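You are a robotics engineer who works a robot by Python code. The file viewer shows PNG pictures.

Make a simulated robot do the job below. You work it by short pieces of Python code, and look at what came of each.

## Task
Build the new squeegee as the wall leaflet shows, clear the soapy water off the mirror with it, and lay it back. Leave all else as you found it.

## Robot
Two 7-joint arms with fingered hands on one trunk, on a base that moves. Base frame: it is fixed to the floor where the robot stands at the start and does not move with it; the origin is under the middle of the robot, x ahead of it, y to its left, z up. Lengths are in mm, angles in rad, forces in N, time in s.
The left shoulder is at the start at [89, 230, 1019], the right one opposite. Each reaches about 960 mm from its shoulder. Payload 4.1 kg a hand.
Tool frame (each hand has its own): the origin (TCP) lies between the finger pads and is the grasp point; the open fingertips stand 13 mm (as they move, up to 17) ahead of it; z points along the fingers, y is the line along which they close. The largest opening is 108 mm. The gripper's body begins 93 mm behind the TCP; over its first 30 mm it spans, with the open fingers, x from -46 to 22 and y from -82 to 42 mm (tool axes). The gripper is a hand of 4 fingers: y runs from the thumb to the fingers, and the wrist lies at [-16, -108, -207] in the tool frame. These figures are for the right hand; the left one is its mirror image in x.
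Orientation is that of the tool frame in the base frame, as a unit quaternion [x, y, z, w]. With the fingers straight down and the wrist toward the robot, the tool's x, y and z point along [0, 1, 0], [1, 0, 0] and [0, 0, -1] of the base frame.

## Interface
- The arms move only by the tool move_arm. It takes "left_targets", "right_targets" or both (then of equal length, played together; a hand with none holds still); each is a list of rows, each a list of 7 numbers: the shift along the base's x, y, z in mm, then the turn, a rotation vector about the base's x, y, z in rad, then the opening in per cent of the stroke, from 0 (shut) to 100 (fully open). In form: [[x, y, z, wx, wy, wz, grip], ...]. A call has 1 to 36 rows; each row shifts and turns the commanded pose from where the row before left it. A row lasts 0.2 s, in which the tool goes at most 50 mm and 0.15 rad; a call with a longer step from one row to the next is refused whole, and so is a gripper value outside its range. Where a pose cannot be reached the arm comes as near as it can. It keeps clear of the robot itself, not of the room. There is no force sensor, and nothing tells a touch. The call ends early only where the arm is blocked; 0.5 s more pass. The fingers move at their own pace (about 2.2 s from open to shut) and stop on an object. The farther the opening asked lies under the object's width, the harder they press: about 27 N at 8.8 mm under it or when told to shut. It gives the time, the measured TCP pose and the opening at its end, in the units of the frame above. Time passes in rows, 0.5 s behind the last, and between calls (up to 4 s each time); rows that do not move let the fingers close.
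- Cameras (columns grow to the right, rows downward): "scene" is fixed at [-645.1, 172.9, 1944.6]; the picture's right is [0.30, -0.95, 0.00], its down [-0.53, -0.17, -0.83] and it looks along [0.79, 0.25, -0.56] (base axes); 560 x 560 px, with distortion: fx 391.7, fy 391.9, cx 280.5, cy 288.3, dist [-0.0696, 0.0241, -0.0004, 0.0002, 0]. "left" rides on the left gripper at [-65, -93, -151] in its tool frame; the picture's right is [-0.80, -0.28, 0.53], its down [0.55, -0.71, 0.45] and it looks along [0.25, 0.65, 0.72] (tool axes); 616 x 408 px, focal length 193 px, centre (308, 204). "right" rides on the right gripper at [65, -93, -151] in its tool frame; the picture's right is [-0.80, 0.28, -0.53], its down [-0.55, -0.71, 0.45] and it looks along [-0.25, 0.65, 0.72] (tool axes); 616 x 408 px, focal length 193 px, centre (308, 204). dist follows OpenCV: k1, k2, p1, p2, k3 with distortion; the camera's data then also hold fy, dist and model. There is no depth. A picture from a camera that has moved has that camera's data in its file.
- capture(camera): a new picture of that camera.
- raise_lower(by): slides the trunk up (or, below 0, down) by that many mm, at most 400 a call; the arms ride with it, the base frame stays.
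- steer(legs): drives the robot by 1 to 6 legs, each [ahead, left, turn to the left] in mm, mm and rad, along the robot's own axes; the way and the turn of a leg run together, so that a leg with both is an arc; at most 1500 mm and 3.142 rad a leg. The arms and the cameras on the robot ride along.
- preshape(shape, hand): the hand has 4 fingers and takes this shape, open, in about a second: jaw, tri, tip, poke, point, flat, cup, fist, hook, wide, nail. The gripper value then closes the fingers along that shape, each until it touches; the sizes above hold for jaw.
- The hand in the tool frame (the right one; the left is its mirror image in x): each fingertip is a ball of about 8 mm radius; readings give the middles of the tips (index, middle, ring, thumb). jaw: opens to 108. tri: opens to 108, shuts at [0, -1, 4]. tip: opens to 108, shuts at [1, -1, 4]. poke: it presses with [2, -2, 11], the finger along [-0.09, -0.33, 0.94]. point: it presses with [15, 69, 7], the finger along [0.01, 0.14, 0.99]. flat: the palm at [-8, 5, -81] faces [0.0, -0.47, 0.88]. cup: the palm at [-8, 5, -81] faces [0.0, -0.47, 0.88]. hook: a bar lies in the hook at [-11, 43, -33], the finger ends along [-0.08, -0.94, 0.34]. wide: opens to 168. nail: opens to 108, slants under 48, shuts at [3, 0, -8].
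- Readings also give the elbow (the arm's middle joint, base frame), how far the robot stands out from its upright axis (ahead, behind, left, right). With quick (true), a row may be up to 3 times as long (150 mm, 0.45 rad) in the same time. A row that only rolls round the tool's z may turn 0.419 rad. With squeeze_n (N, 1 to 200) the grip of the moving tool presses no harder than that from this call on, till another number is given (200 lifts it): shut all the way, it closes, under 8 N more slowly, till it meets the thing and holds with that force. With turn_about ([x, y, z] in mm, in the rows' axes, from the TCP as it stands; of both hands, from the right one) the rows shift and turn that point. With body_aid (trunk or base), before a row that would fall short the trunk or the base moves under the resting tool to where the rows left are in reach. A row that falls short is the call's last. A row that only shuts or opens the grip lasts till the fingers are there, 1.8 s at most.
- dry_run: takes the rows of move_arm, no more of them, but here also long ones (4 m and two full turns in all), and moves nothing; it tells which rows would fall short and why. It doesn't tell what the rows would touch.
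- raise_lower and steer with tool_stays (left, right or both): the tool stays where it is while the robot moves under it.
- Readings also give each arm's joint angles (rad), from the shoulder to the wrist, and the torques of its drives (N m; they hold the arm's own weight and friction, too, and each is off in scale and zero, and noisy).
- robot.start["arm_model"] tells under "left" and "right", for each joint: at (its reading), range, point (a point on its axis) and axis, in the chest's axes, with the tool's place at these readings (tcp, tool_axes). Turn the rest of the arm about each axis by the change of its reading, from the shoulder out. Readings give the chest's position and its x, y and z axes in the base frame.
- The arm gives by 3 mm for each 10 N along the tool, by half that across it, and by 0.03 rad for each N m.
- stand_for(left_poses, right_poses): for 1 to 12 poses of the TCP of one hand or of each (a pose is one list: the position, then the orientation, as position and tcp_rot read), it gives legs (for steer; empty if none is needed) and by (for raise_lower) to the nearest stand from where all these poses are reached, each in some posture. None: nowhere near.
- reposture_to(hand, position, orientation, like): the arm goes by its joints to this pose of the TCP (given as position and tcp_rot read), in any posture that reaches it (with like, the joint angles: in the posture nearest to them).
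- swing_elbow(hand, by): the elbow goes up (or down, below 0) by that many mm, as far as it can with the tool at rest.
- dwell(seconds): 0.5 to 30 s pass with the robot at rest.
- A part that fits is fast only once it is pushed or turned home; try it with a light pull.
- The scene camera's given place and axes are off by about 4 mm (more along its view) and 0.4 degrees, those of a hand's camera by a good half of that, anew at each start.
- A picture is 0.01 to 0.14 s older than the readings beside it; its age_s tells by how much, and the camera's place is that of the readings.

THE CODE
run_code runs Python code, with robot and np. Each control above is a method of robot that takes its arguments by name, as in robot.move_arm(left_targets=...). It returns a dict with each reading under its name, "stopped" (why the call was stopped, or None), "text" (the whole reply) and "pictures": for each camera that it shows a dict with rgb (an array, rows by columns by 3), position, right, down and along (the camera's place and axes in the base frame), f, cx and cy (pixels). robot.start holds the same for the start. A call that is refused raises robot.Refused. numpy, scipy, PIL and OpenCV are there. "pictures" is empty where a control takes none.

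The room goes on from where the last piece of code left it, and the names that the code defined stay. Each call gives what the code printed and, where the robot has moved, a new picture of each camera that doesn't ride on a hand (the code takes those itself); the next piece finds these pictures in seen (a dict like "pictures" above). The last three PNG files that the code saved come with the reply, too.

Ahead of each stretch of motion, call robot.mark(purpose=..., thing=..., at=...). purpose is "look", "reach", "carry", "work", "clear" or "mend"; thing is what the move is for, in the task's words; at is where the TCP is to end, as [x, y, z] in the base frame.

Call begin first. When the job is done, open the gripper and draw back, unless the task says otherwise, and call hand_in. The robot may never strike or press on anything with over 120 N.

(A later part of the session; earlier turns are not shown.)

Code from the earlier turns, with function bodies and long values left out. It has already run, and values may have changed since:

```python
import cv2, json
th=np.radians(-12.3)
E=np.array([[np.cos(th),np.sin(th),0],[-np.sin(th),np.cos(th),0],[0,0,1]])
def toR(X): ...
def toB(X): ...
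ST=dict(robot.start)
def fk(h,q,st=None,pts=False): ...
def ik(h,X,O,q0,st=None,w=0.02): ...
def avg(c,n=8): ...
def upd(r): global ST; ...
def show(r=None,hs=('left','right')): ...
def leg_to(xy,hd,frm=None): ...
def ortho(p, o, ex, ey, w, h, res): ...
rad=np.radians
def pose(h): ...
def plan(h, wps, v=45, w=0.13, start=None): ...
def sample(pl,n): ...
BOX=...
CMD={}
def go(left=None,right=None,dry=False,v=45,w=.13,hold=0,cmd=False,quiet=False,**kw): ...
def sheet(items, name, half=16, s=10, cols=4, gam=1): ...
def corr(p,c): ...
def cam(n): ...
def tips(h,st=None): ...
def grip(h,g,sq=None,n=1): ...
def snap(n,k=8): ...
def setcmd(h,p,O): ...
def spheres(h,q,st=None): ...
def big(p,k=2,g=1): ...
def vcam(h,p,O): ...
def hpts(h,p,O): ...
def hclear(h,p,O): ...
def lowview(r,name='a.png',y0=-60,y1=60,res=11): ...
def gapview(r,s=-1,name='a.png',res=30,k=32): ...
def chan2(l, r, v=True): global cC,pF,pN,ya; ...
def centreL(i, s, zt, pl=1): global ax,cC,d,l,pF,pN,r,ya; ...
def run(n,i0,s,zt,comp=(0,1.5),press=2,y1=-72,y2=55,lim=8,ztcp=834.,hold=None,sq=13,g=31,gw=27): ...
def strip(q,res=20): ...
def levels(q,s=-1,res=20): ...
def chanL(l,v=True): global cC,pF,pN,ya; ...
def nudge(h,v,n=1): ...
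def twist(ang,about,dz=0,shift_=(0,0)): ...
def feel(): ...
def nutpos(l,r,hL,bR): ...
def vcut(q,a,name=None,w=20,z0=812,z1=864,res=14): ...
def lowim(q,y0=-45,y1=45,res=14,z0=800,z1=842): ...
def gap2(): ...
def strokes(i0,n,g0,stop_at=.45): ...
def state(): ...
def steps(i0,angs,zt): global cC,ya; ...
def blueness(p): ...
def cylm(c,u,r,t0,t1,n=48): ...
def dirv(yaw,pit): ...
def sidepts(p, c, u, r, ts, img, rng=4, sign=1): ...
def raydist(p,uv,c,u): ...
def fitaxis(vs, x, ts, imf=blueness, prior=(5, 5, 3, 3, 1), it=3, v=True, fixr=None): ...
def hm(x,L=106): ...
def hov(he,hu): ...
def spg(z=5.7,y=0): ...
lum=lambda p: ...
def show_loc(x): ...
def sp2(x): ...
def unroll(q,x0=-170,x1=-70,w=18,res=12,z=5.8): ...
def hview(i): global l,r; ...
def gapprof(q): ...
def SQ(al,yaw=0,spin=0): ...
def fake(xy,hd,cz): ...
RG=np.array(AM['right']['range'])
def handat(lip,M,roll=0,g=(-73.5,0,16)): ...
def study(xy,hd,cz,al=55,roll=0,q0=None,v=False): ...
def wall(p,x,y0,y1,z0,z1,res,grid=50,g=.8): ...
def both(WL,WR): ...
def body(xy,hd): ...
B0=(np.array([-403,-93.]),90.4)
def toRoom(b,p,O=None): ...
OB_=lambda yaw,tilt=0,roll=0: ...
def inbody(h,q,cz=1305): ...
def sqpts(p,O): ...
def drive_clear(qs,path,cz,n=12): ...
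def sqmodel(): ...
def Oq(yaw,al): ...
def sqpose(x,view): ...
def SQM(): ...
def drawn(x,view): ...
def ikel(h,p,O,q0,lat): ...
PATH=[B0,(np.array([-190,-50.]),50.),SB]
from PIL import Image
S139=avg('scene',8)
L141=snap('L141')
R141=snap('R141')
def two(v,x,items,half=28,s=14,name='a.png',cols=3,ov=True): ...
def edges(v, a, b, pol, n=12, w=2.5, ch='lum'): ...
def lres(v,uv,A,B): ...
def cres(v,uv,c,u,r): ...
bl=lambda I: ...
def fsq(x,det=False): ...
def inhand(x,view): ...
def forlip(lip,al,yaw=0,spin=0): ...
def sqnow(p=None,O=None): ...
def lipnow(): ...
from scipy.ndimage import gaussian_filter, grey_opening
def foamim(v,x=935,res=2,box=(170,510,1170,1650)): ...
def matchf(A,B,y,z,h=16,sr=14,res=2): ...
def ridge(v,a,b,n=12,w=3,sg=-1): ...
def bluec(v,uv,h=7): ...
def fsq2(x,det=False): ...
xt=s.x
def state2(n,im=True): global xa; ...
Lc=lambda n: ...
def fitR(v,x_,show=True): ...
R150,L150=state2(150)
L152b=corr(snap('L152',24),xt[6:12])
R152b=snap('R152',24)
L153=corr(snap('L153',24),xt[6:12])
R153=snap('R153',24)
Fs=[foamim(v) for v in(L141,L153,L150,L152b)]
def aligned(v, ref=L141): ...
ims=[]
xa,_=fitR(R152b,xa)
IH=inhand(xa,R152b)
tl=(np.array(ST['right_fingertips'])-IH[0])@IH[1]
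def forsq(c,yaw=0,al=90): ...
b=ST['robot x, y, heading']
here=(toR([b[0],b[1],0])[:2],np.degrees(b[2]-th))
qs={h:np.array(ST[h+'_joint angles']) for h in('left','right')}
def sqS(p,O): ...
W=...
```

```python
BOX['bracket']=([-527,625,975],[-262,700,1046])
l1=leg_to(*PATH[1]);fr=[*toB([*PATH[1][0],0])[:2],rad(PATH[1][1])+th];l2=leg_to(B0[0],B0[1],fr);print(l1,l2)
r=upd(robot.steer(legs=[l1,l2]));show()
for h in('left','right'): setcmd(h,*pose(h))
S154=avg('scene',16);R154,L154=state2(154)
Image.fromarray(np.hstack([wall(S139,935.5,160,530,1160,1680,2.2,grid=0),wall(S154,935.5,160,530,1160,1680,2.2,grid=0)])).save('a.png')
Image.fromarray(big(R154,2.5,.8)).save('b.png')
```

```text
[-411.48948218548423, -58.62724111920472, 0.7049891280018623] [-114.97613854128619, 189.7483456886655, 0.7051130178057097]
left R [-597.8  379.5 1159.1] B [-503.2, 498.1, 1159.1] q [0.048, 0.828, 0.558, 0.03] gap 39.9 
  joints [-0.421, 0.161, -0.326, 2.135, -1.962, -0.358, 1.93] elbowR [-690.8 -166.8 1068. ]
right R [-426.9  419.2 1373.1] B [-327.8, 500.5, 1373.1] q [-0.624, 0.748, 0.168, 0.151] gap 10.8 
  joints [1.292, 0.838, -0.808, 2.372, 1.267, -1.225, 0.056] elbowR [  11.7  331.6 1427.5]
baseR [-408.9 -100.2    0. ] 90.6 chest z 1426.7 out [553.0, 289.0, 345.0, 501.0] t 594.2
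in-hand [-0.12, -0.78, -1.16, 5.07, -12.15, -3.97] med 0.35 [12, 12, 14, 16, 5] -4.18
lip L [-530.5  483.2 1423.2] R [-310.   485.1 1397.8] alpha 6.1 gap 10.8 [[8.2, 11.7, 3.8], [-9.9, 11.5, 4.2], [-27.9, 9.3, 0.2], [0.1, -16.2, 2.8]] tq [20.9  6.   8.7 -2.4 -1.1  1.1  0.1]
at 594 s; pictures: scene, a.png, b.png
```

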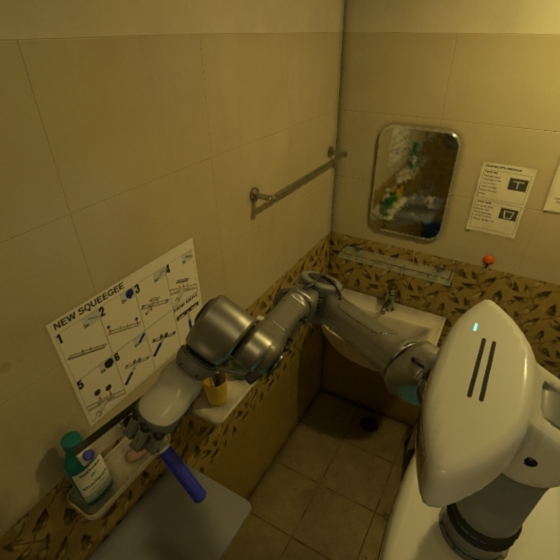

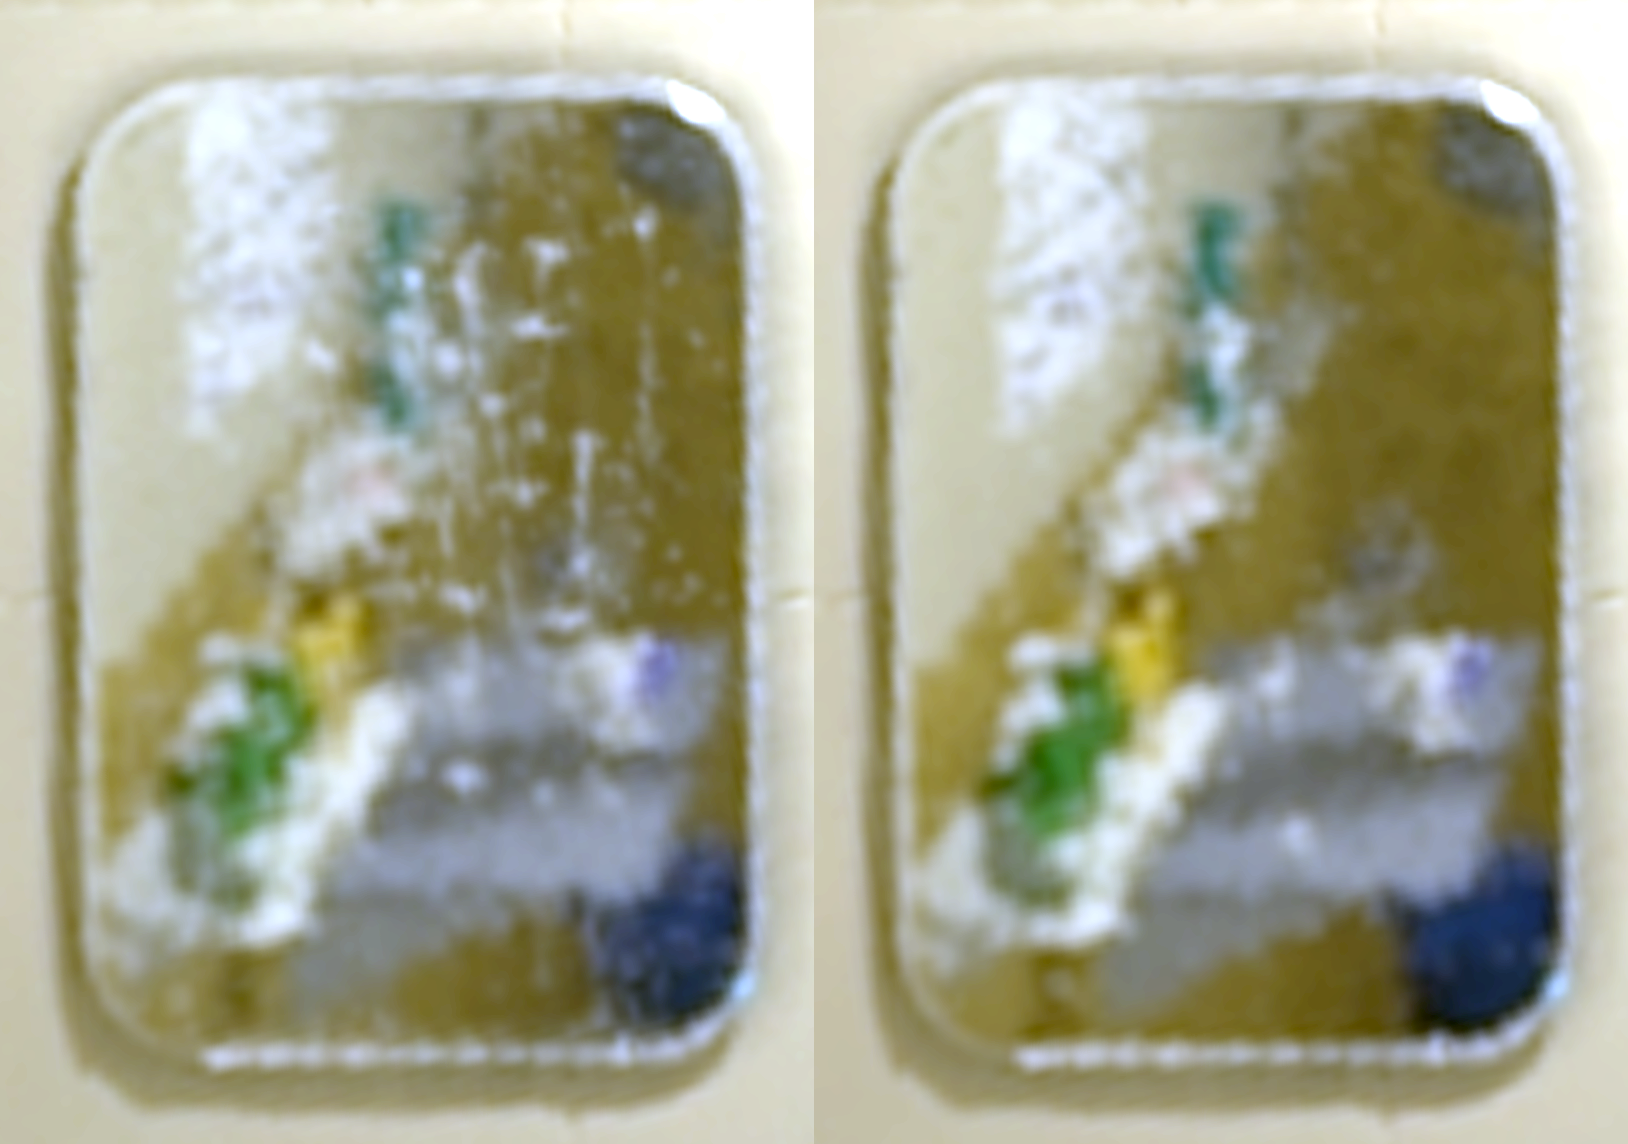

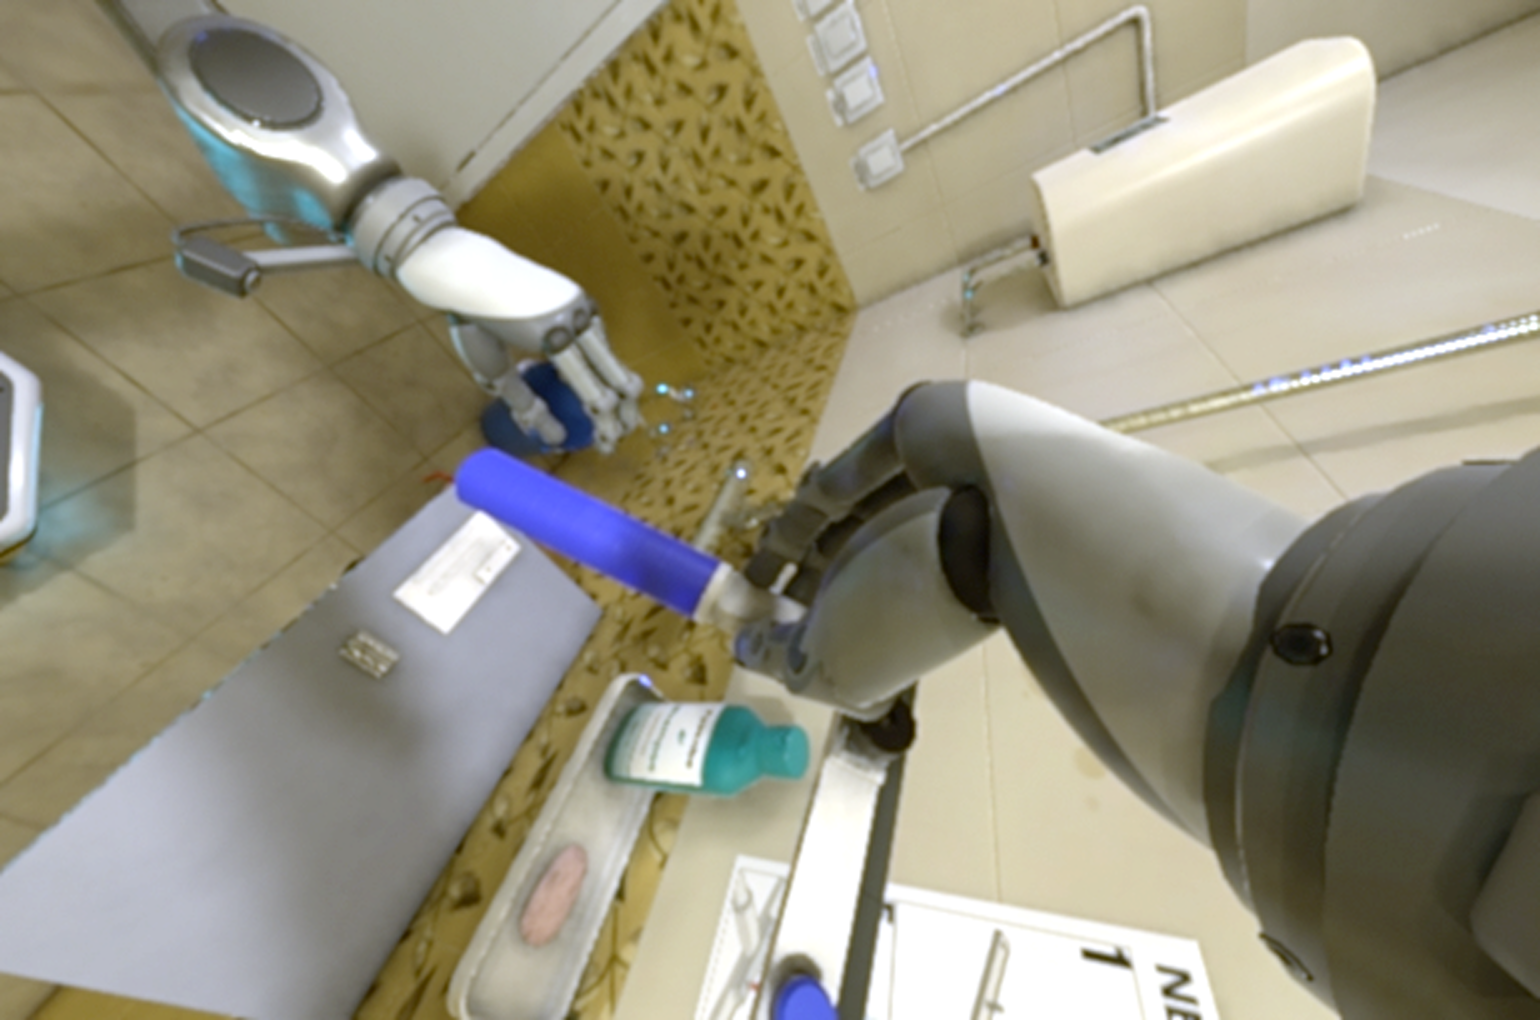

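```python
xl=xa.copy();xl[3]=3.6;xl[:3]=[-.6,-1.3,-1.05];IH=inhand(xl,R154)
W=[(*forsq([-365,465,1150],58,66),0),(*forsq([-325,470,950],22,82),0),(*forsq([-304,535,865],3,90),0,35),(*forsq([-300.5,562,826],0,90),0,22)]
P_,O_,_=sample(plan('right',W,45,.13,CMD['right']),30);q=np.array(ST['right_joint angles']);SL=spheres('left',ST['left_joint angles'])+[(pose('left')[0],45,'tip')];res={};wl=999;mm=9
for p,O in zip(P_,O_):
    q,e=ik('right',toB(p),E.T@O,q);S=spheres('right',q)+[(c,r_,'sq') for c,r_ in sqS(p,O)]
    for k,(lo,hi) in BOX.items(): res[k]=min(res.get(k,(999,)),min((round(np.linalg.norm(c-np.clip(c,lo,hi))-r_),n) for c,r_,n in S))
    wl=min(wl,min(np.linalg.norm(c-c2)-r_-r2 for c,r_,n in S for c2,r2,n2 in SL));mm=min(mm,(q-RG[:,0]).min(),(RG[:,1]-q).min())
print({k:v for k,v in res.items() if v[0]<200},round(wl),round(mm,2))
go(right=W,cmd=True,dry=True)
```

```text
{'wall': (12, 'sq'), 'soap': (27, 'sq'), 'bottle': (52, 'sq'), 'cupshelf': (131, 'wrist7'), 'cups': (180, 'wrist'), 'table': (6, 'sq'), 'brush': (197, 'wrist'), 'bracket': (40, 'body')} 99 0.14
right model end q [0.46, 0.3, -0.84, 1.24, 0.22, -0.68, 1.0] err 0.0 elbow [ -97.  174. 1104.] min clear (40, 'body', 'bracket', [-353.0, 552.0, 852.0])
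17 rows ['every row is in reach']
at 594 s; pictures: scene
```

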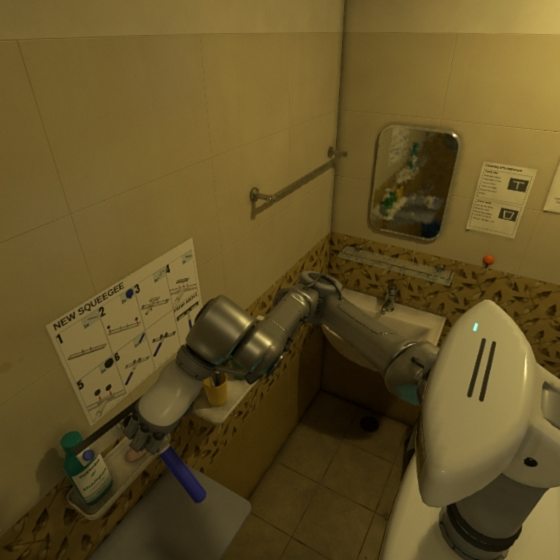

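```python
W=[(*forsq([-365,440,1150],58,66),0),(*forsq([-325,445,950],22,82),0),(*forsq([-304,530,865],3,90),0,35),(*forsq([-300.5,562,826],0,90),0,22)]
go(right=W,cmd=True,dry=True)
robot.mark(purpose='carry',thing='squeegee to its place on the table',at=[float(v) for v in toB(forsq([-300.5,562,809.5])[0])])
go(right=W,cmd=True)
R155,L155=state2(155);c,M=sqpose(xa,R155)
print('underside',[(c+M@np.array(v,float)).round(1).tolist() for v in[(0,111,-9.2),(0,-111,-9.2),(-183,0,-6.1)]],'tips',tips('right'))
S155=avg('scene',16)
Image.fromarray(big(R155,2.5,.8)).save('b.png');Image.fromarray(big(L155,2.5,.8)).save('a.png')
Image.fromarray(np.hstack([wall(S154,935.5,160,530,1160,1680,1.6,grid=0),wall(S155,935.5,160,530,1160,1680,1.6,grid=0)])).save('c.png')
```

```text
right model end q [0.46, 0.31, -0.85, 1.24, 0.22, -0.68, 1.01] err 0.0 elbow [ -95.  175. 1105.] min clear (41, 'body', 'bracket', [-351.0, 564.0, 836.0])
17 rows ['every row is in reach']
right at [-350.3  566.   835.9] err [ 0.7  1.9 -0.1] rot err deg [-0.3 -0.2 -0.1] gap 10.8 q [0.461, 0.307, -0.852, 1.253, 0.218, -0.686, 1.012] clear (40, 'body', 'bracket')
["right joints allow a turn about the tool's z of: [1.745, -0.698]"]
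in-hand [0.13, -1.42, -1.08, 3.22, -10.64, -4.63] med 0.16 [12, 12, 16, 16, 5] -4.37
lip L [-278.1  674.5  814.6] R [-280.5  452.5  817.2] alpha 91.5 gap 10.8 [[8.2, 11.7, 3.8], [-9.9, 11.5, 4.2], [-27.9, 9.3, 0.2], [0.1, -16.2, 2.8]] tq [19.8  3.3  4.8 11.  -0.8  1.   0.2]
underside [[-300.0, 674.7, 813.9], [-302.4, 452.7, 816.5], [-484.1, 565.7, 823.0]] tips [[-360.   577.1  834.9]
 [-342.9  578.   828.9]
 [-324.5  576.9  827.1]
 [-350.3  549.8  833.1]]
at 599 s; pictures: scene, b.png, a.png, c.png
```

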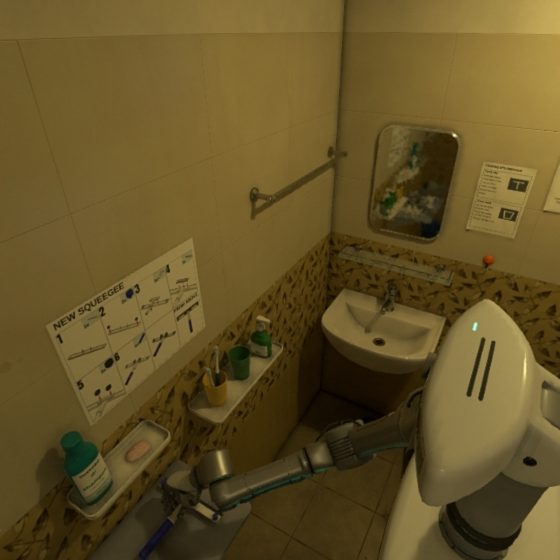

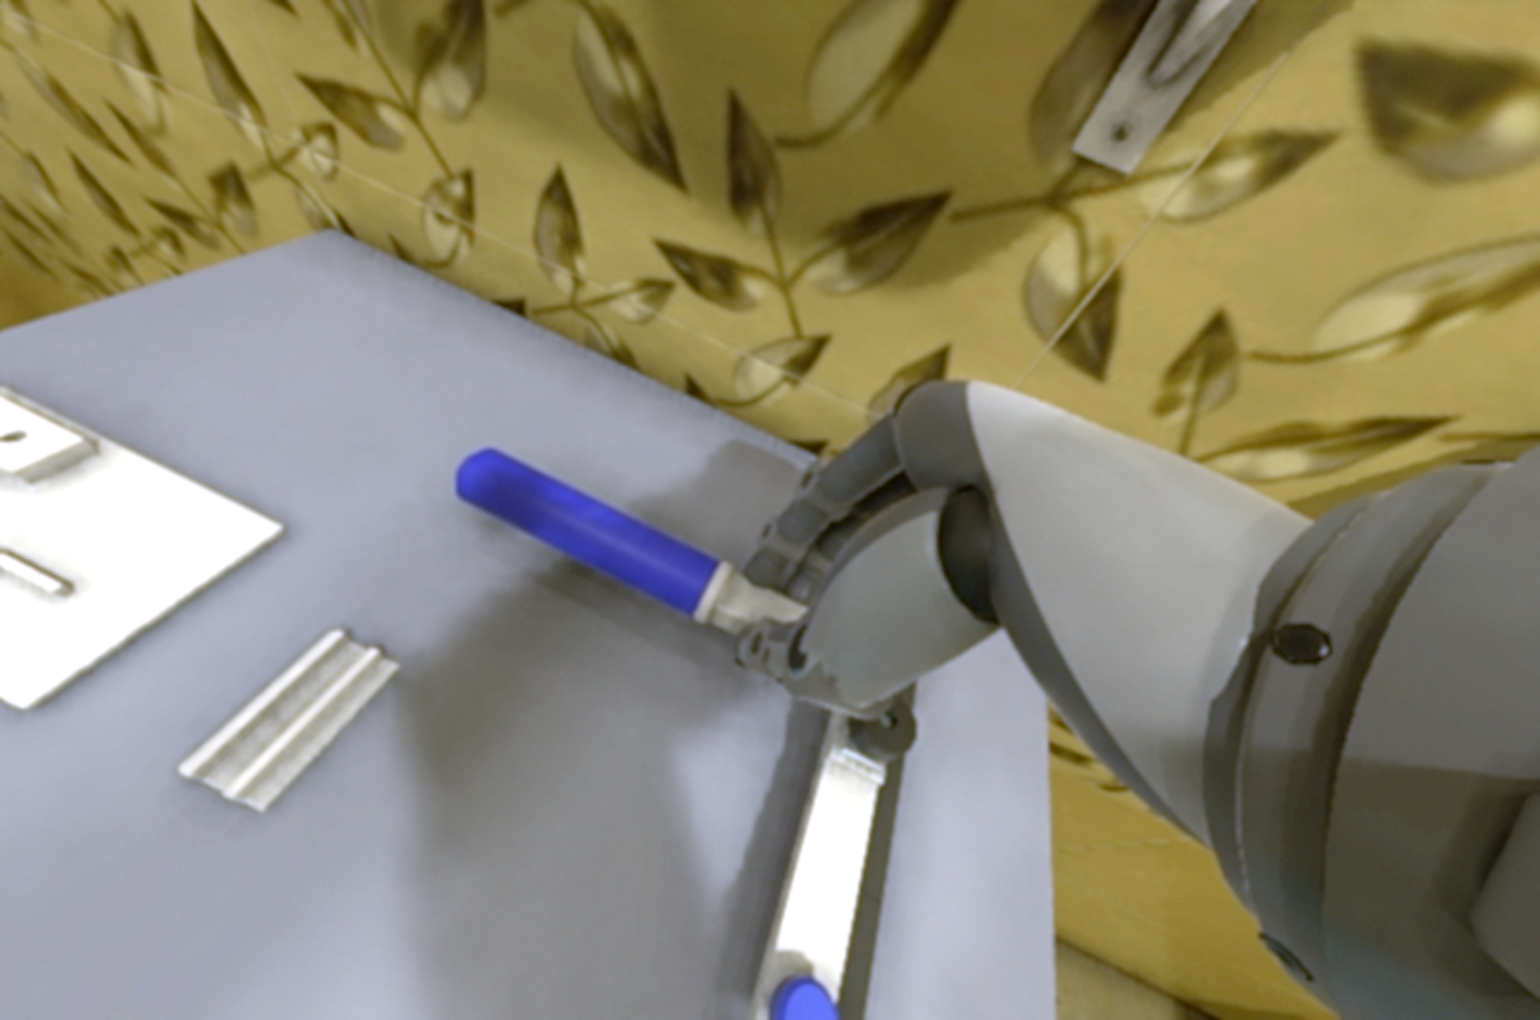

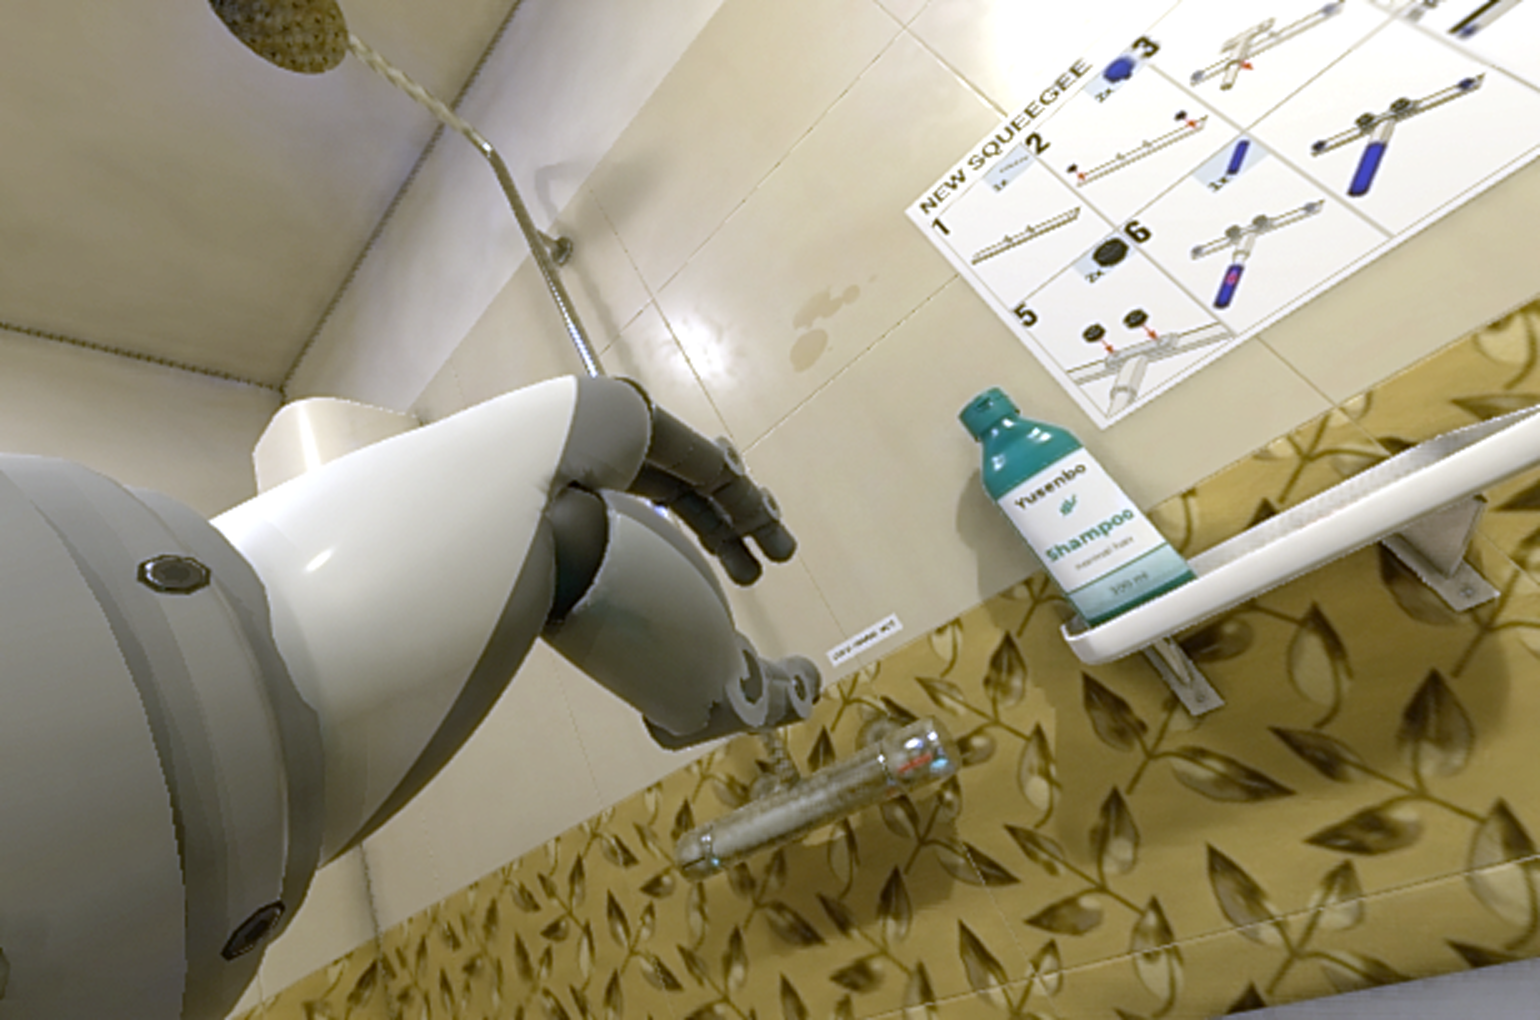

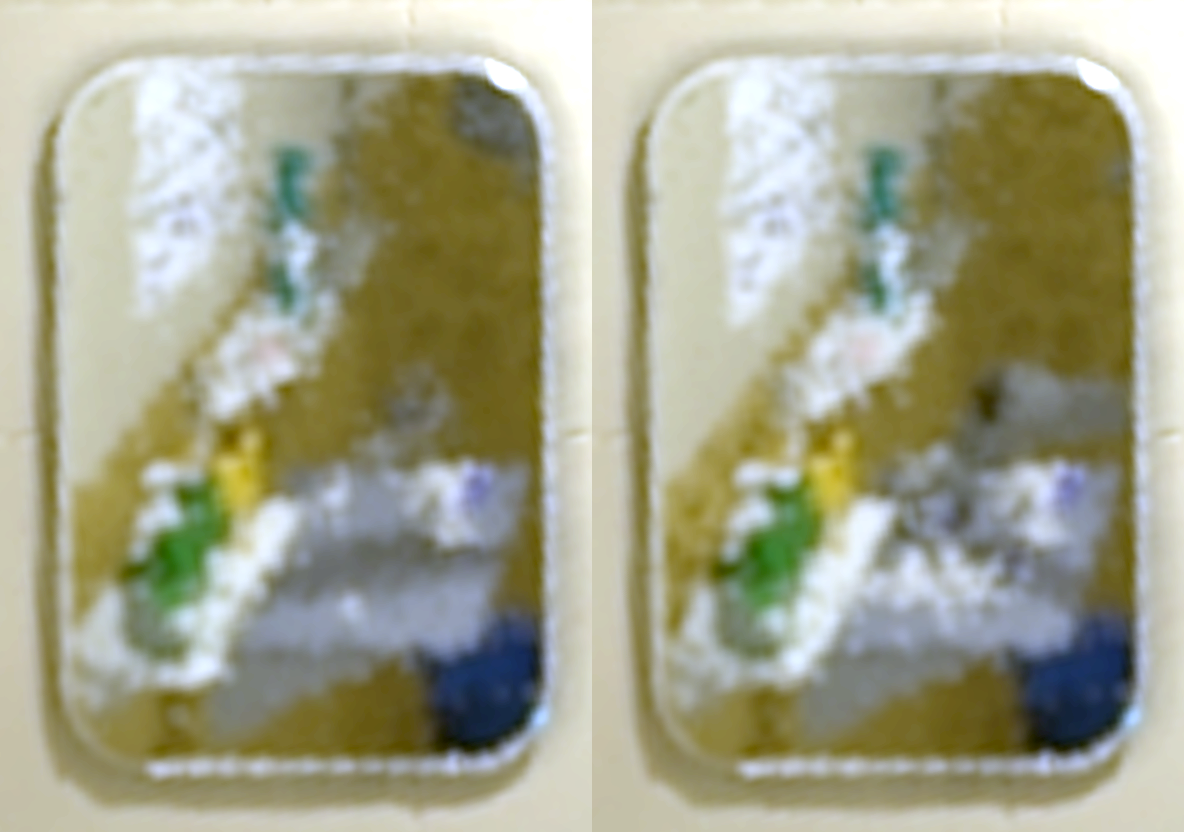

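```python
IH=inhand(xa,R155)
go(right=[(*forsq([-300.5,562,815],0,89.6),0,9),(*forsq([-300.5,562,809.6],0,89.5),0,4)],cmd=True)
R156,L156=state2(156);c,M=sqpose(xa,R156)
print('underside',[(c+M@np.array(v,float)).round(1).tolist() for v in[(0,111,-9.2),(0,-111,-9.2),(-183,0,-6.1)]],'tips',tips('right'))
Image.fromarray(big(R156,2.5,.8)).save('b.png')
```

```text
right at [-352.3  566.   819.3] err [-0.3  1.9 -0.1] rot err deg [-0.  -0.2  0. ] gap 10.9 q [0.463, 0.278, -0.86, 1.183, 0.173, -0.656, 1.007] clear (30, 'fing', 'table')
["right joints allow a turn about the tool's z of: [1.571, -0.698]"]
in-hand [-0.32, -1.76, -0.68, 3.58, -9.38, -4.4] med 0.19 [12, 12, 14, 16, 5] -3.49
lip L [-280.6  674.   801.9] R [-280.4  452.   801.1] alpha 90.7 gap 10.9 [[8.2, 11.7, 3.8], [-10.2, 10.9, 3.3], [-27.9, 9.3, 0.2], [0.1, -16.2, 2.8]] tq [17.8  3.   3.6  8.2 -0.6  0.4  0. ]
underside [[-302.5, 674.0, 801.0], [-302.3, 452.0, 800.1], [-485.4, 562.9, 805.9]] tips [[-362.   577.   818.1]
 [-344.2  577.6  813.5]
 [-326.3  577.4  811.5]
 [-351.9  549.8  816.3]]
at 601 s; pictures: scene, b.png
```

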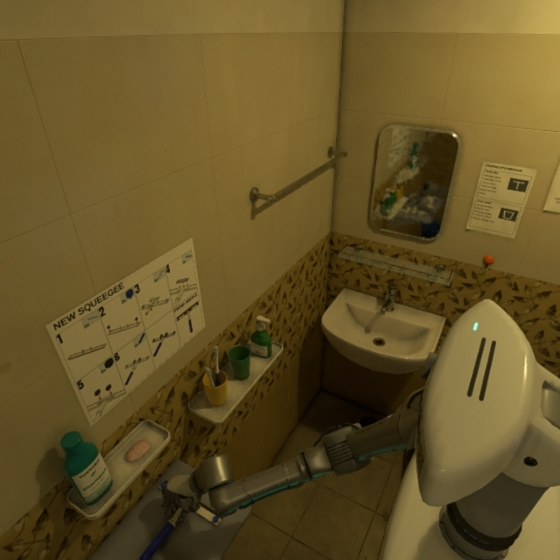

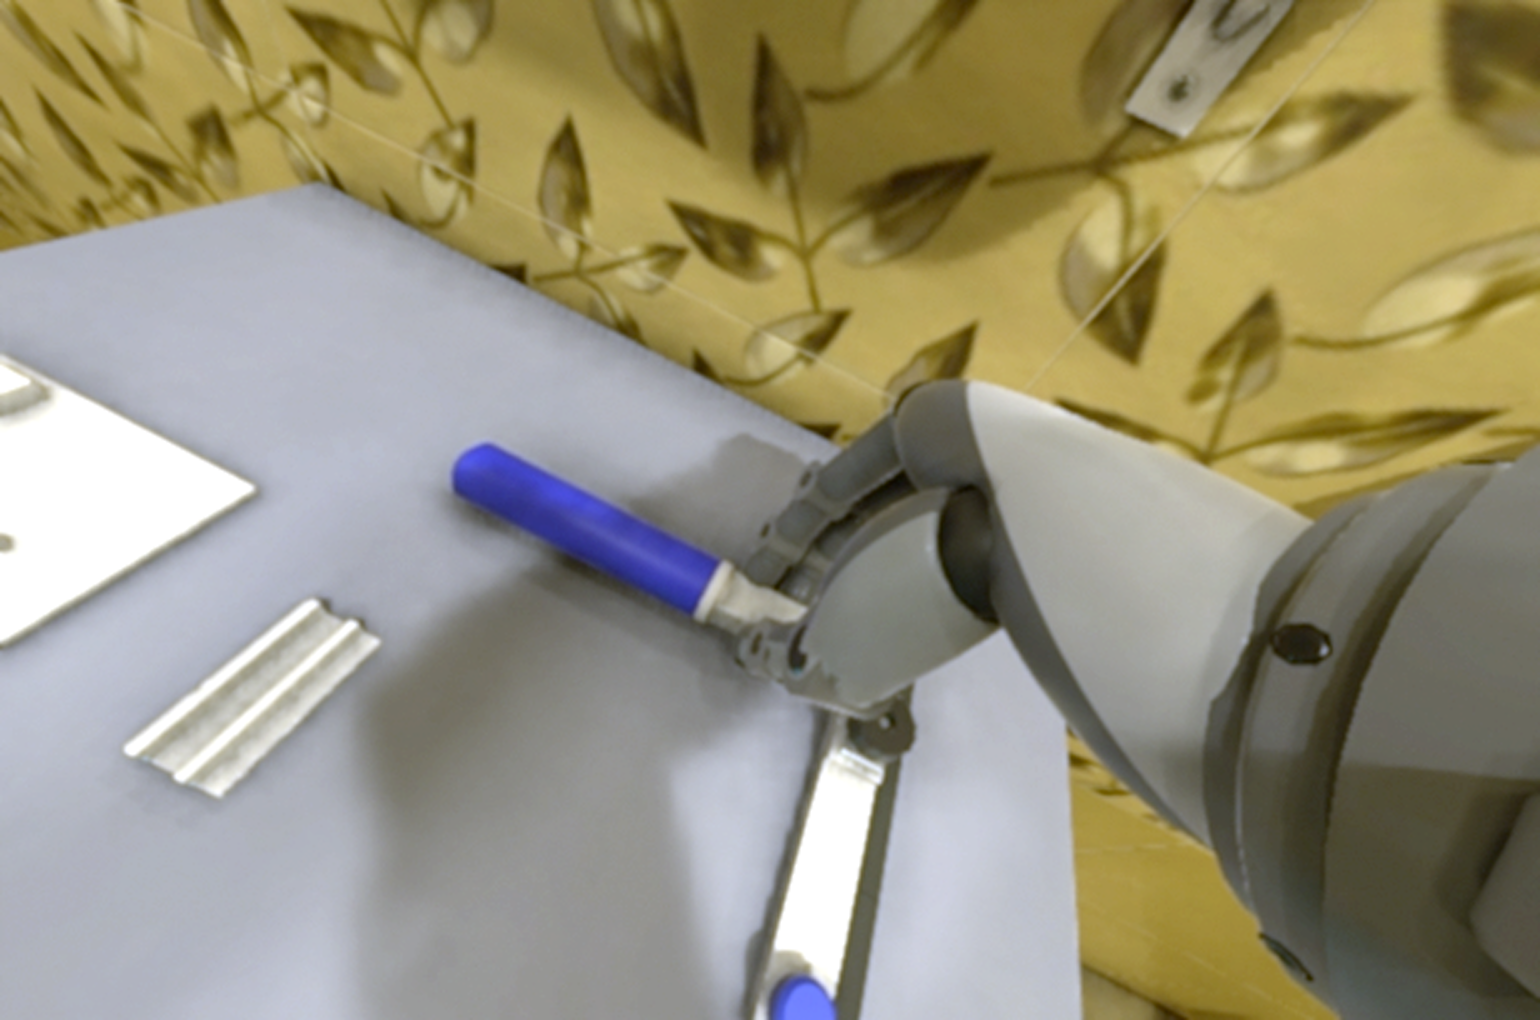

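```python
p,O=CMD['right']
W=[(p+[-3,0,16],O,33,10),(p+[-6,-6,38],O,36,16),(np.array([-362,480,895.]),O,55,40),(np.array([-370,385,960.]),O,70,45)]
go(right=W,cmd=True,dry=True)
robot.mark(purpose='clear',thing='squeegee (let go on the table)',at=[float(v) for v in toB(W[-1][0])])
grip('right',33)
R157=snap('R157')
go(right=W,cmd=True)
R158=snap('R158',16);S158=avg('scene',16);show()
Image.fromarray(big(R158,2.5,.8)).save('b.png');Image.fromarray(big(R157,2.5,.8)).save('a.png');Image.fromarray(big(S158,2.5,.8)).save('c.png')
```

```text
right model end q [0.17, 0.42, -0.9, 2.06, -0.03, -1.23, 1.12] err 0.0 elbow [ -40.   63. 1077.] min clear (27, 'fing', 'table', [-352.0, 564.0, 819.0])
8 rows ['every row is in reach']
right gap 35.8 at [-351.7  565.7  818.3] tips [[7.9, 25.0, 3.8], [-9.8, 25.4, 4.2], [-27.2, 26.3, 0.2], [-2.0, -26.2, 2.5]]
right at [-370.3  386.   962.1] err [-0.3  1.   2.1] rot err deg [ 0.1 -0.2 -0.2] gap 73.7 q [0.176, 0.429, -0.918, 2.072, -0.044, -1.241, 1.136] clear (166, 'fing', 'soap')
["right joints allow a turn about the tool's z of: [1.222, -1.396]"]
left R [-597.5  377.2 1161.7] B [-503.4, 495.8, 1161.7] q [0.048, 0.828, 0.558, 0.03] gap 39.9 
  joints [-0.417, 0.159, -0.325, 2.133, -1.96, -0.354, 1.929] elbowR [-693.4 -165.6 1068.1]
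right R [-370.3  386.   962.1] B [-279.6, 456.0, 962.1] q [0.07, 0.988, 0.02, -0.139] gap 73.7 
  joints [0.176, 0.429, -0.918, 2.072, -0.044, -1.241, 1.136] elbowR [ -38.2   68.2 1077.7]
baseR [-408.8 -100.2    0. ] 90.6 chest z 1426.3 out [560.0, 289.0, 344.0, 450.0] t 604.3
at 604 s; pictures: scene, b.png, a.png, c.png
```

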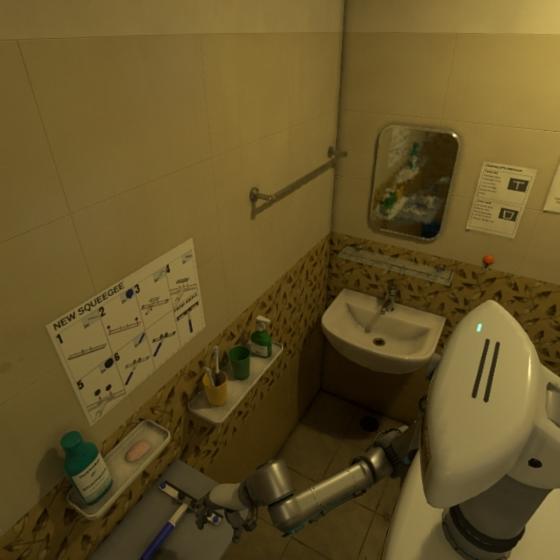

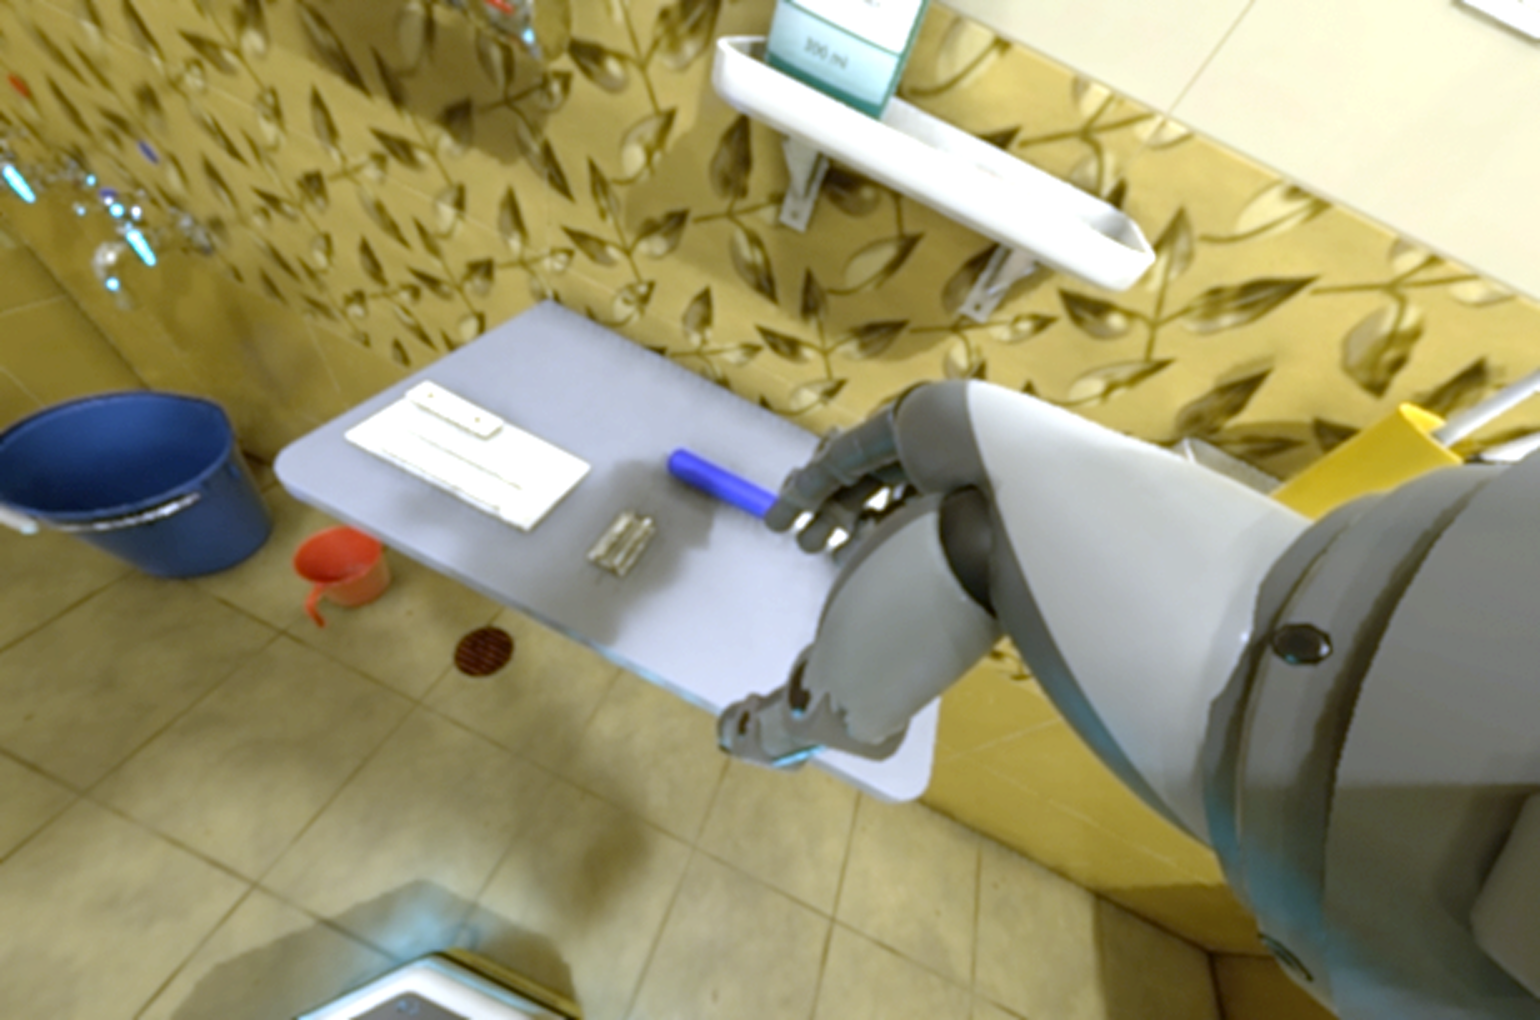

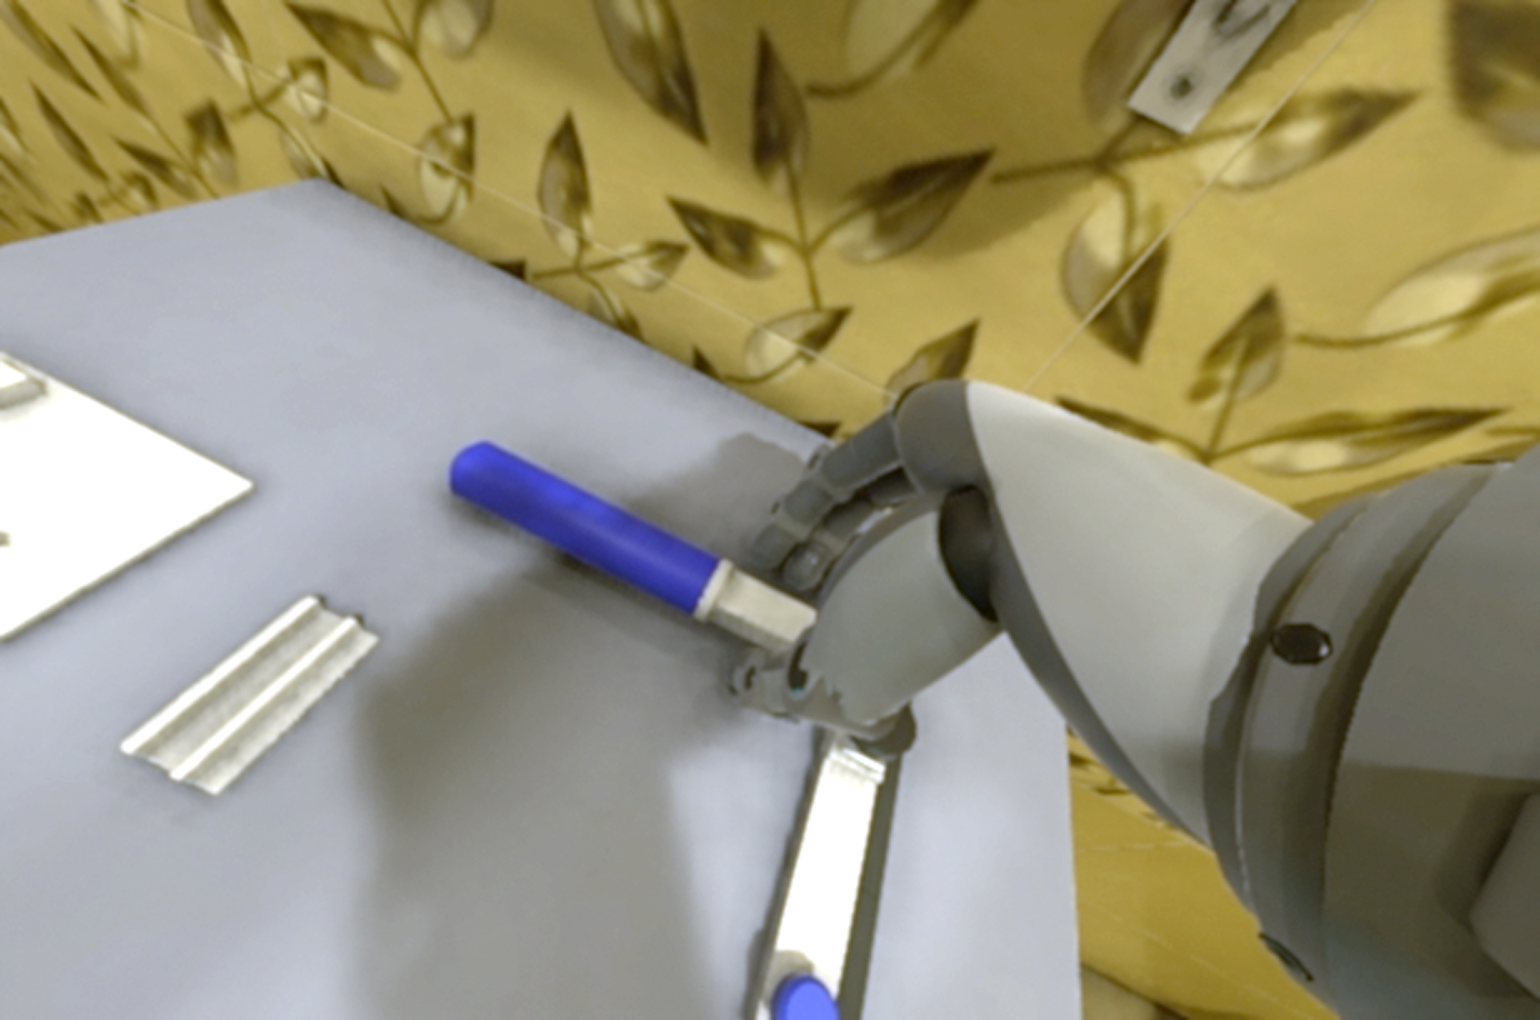

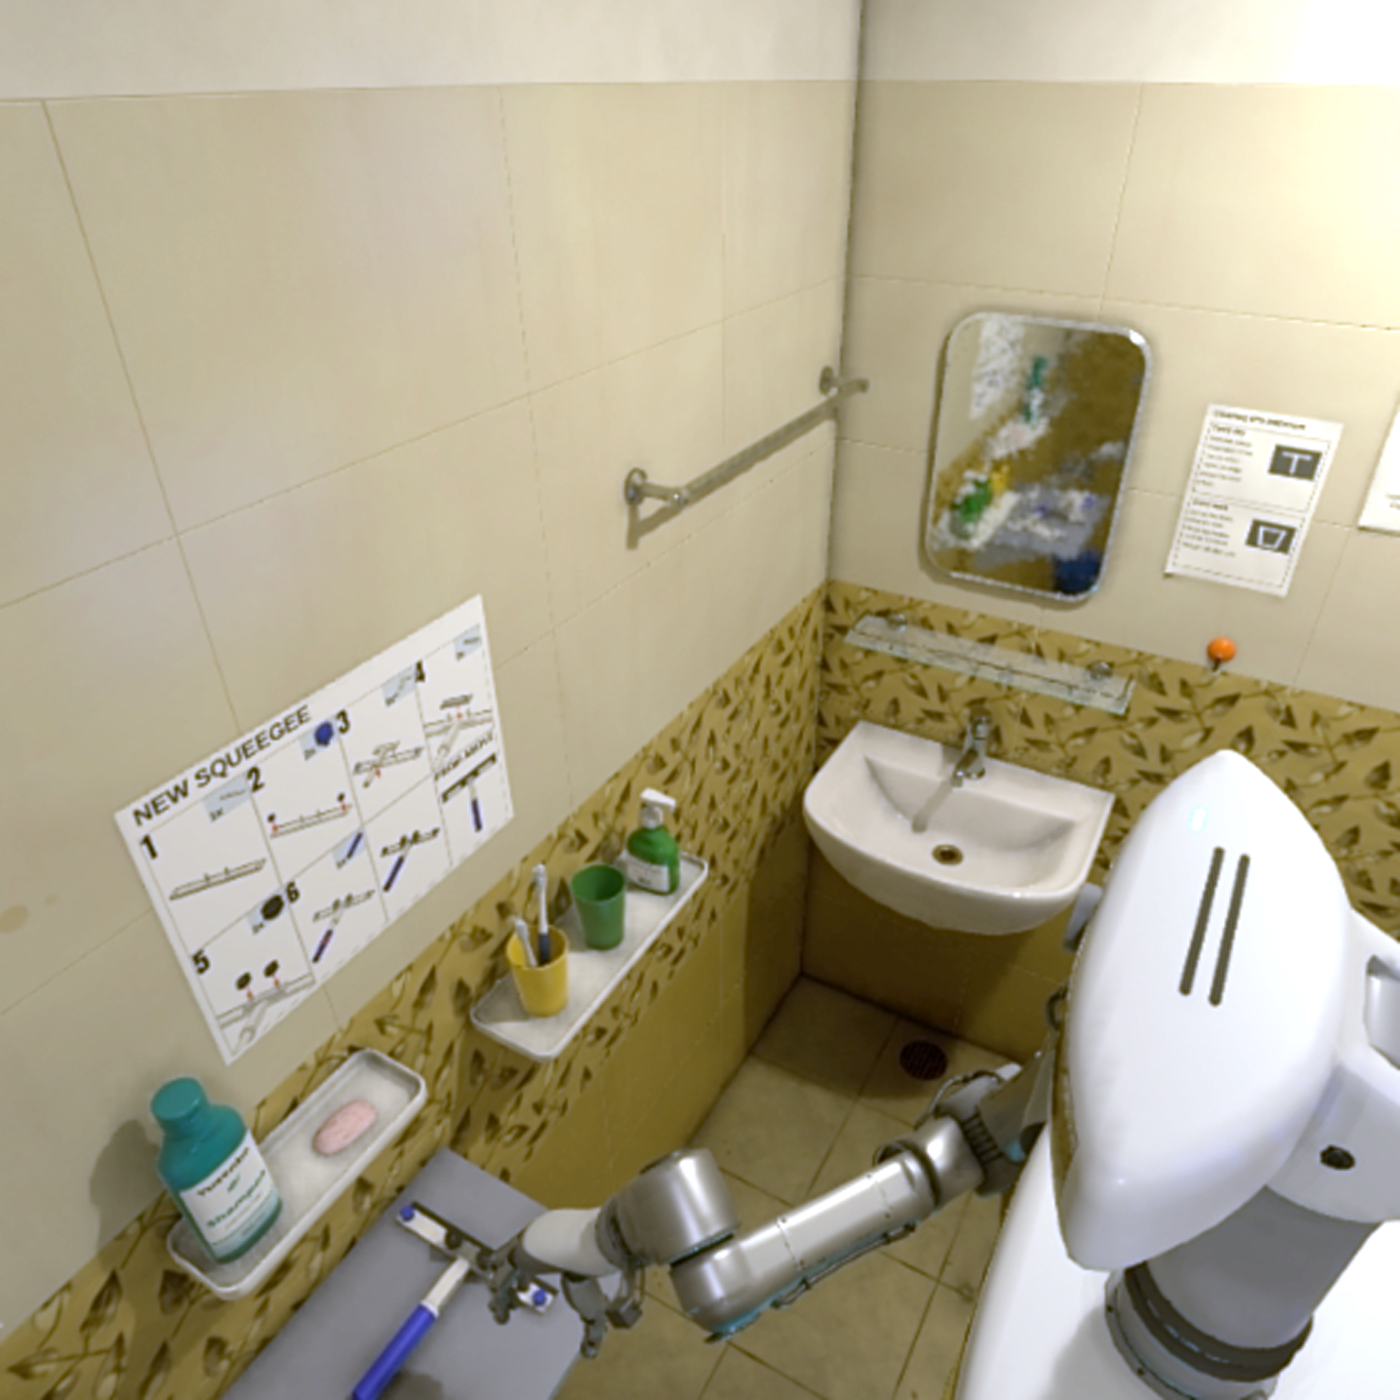

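```python
S0=robot.start['pictures']['scene']
Image.fromarray(np.hstack([big(S0,4,.8)[1150:2240,200:1200],big(S158,4,.8)[1150:2240,200:1200]])).save('a.png')
c,M=sqpose(xa,R156);d=[m@M.T+c for m in SQM()]
sheet([('released',R157,c+M@[-75,0,5],[]),('released',R157,c+M@[0,-55,5],[]),('now',R158,c+M@[-110,0,5],d),('scene',S158,(182,505),[])],'b.png',half=48,s=7,cols=2,gam=.8)
print(c,np.degrees(np.arctan2(M[1,0],M[0,0])))
```

```text
[-302.3  563.   809.7] 0.04584155484175374
at 604 s; pictures: a.png, b.png
```

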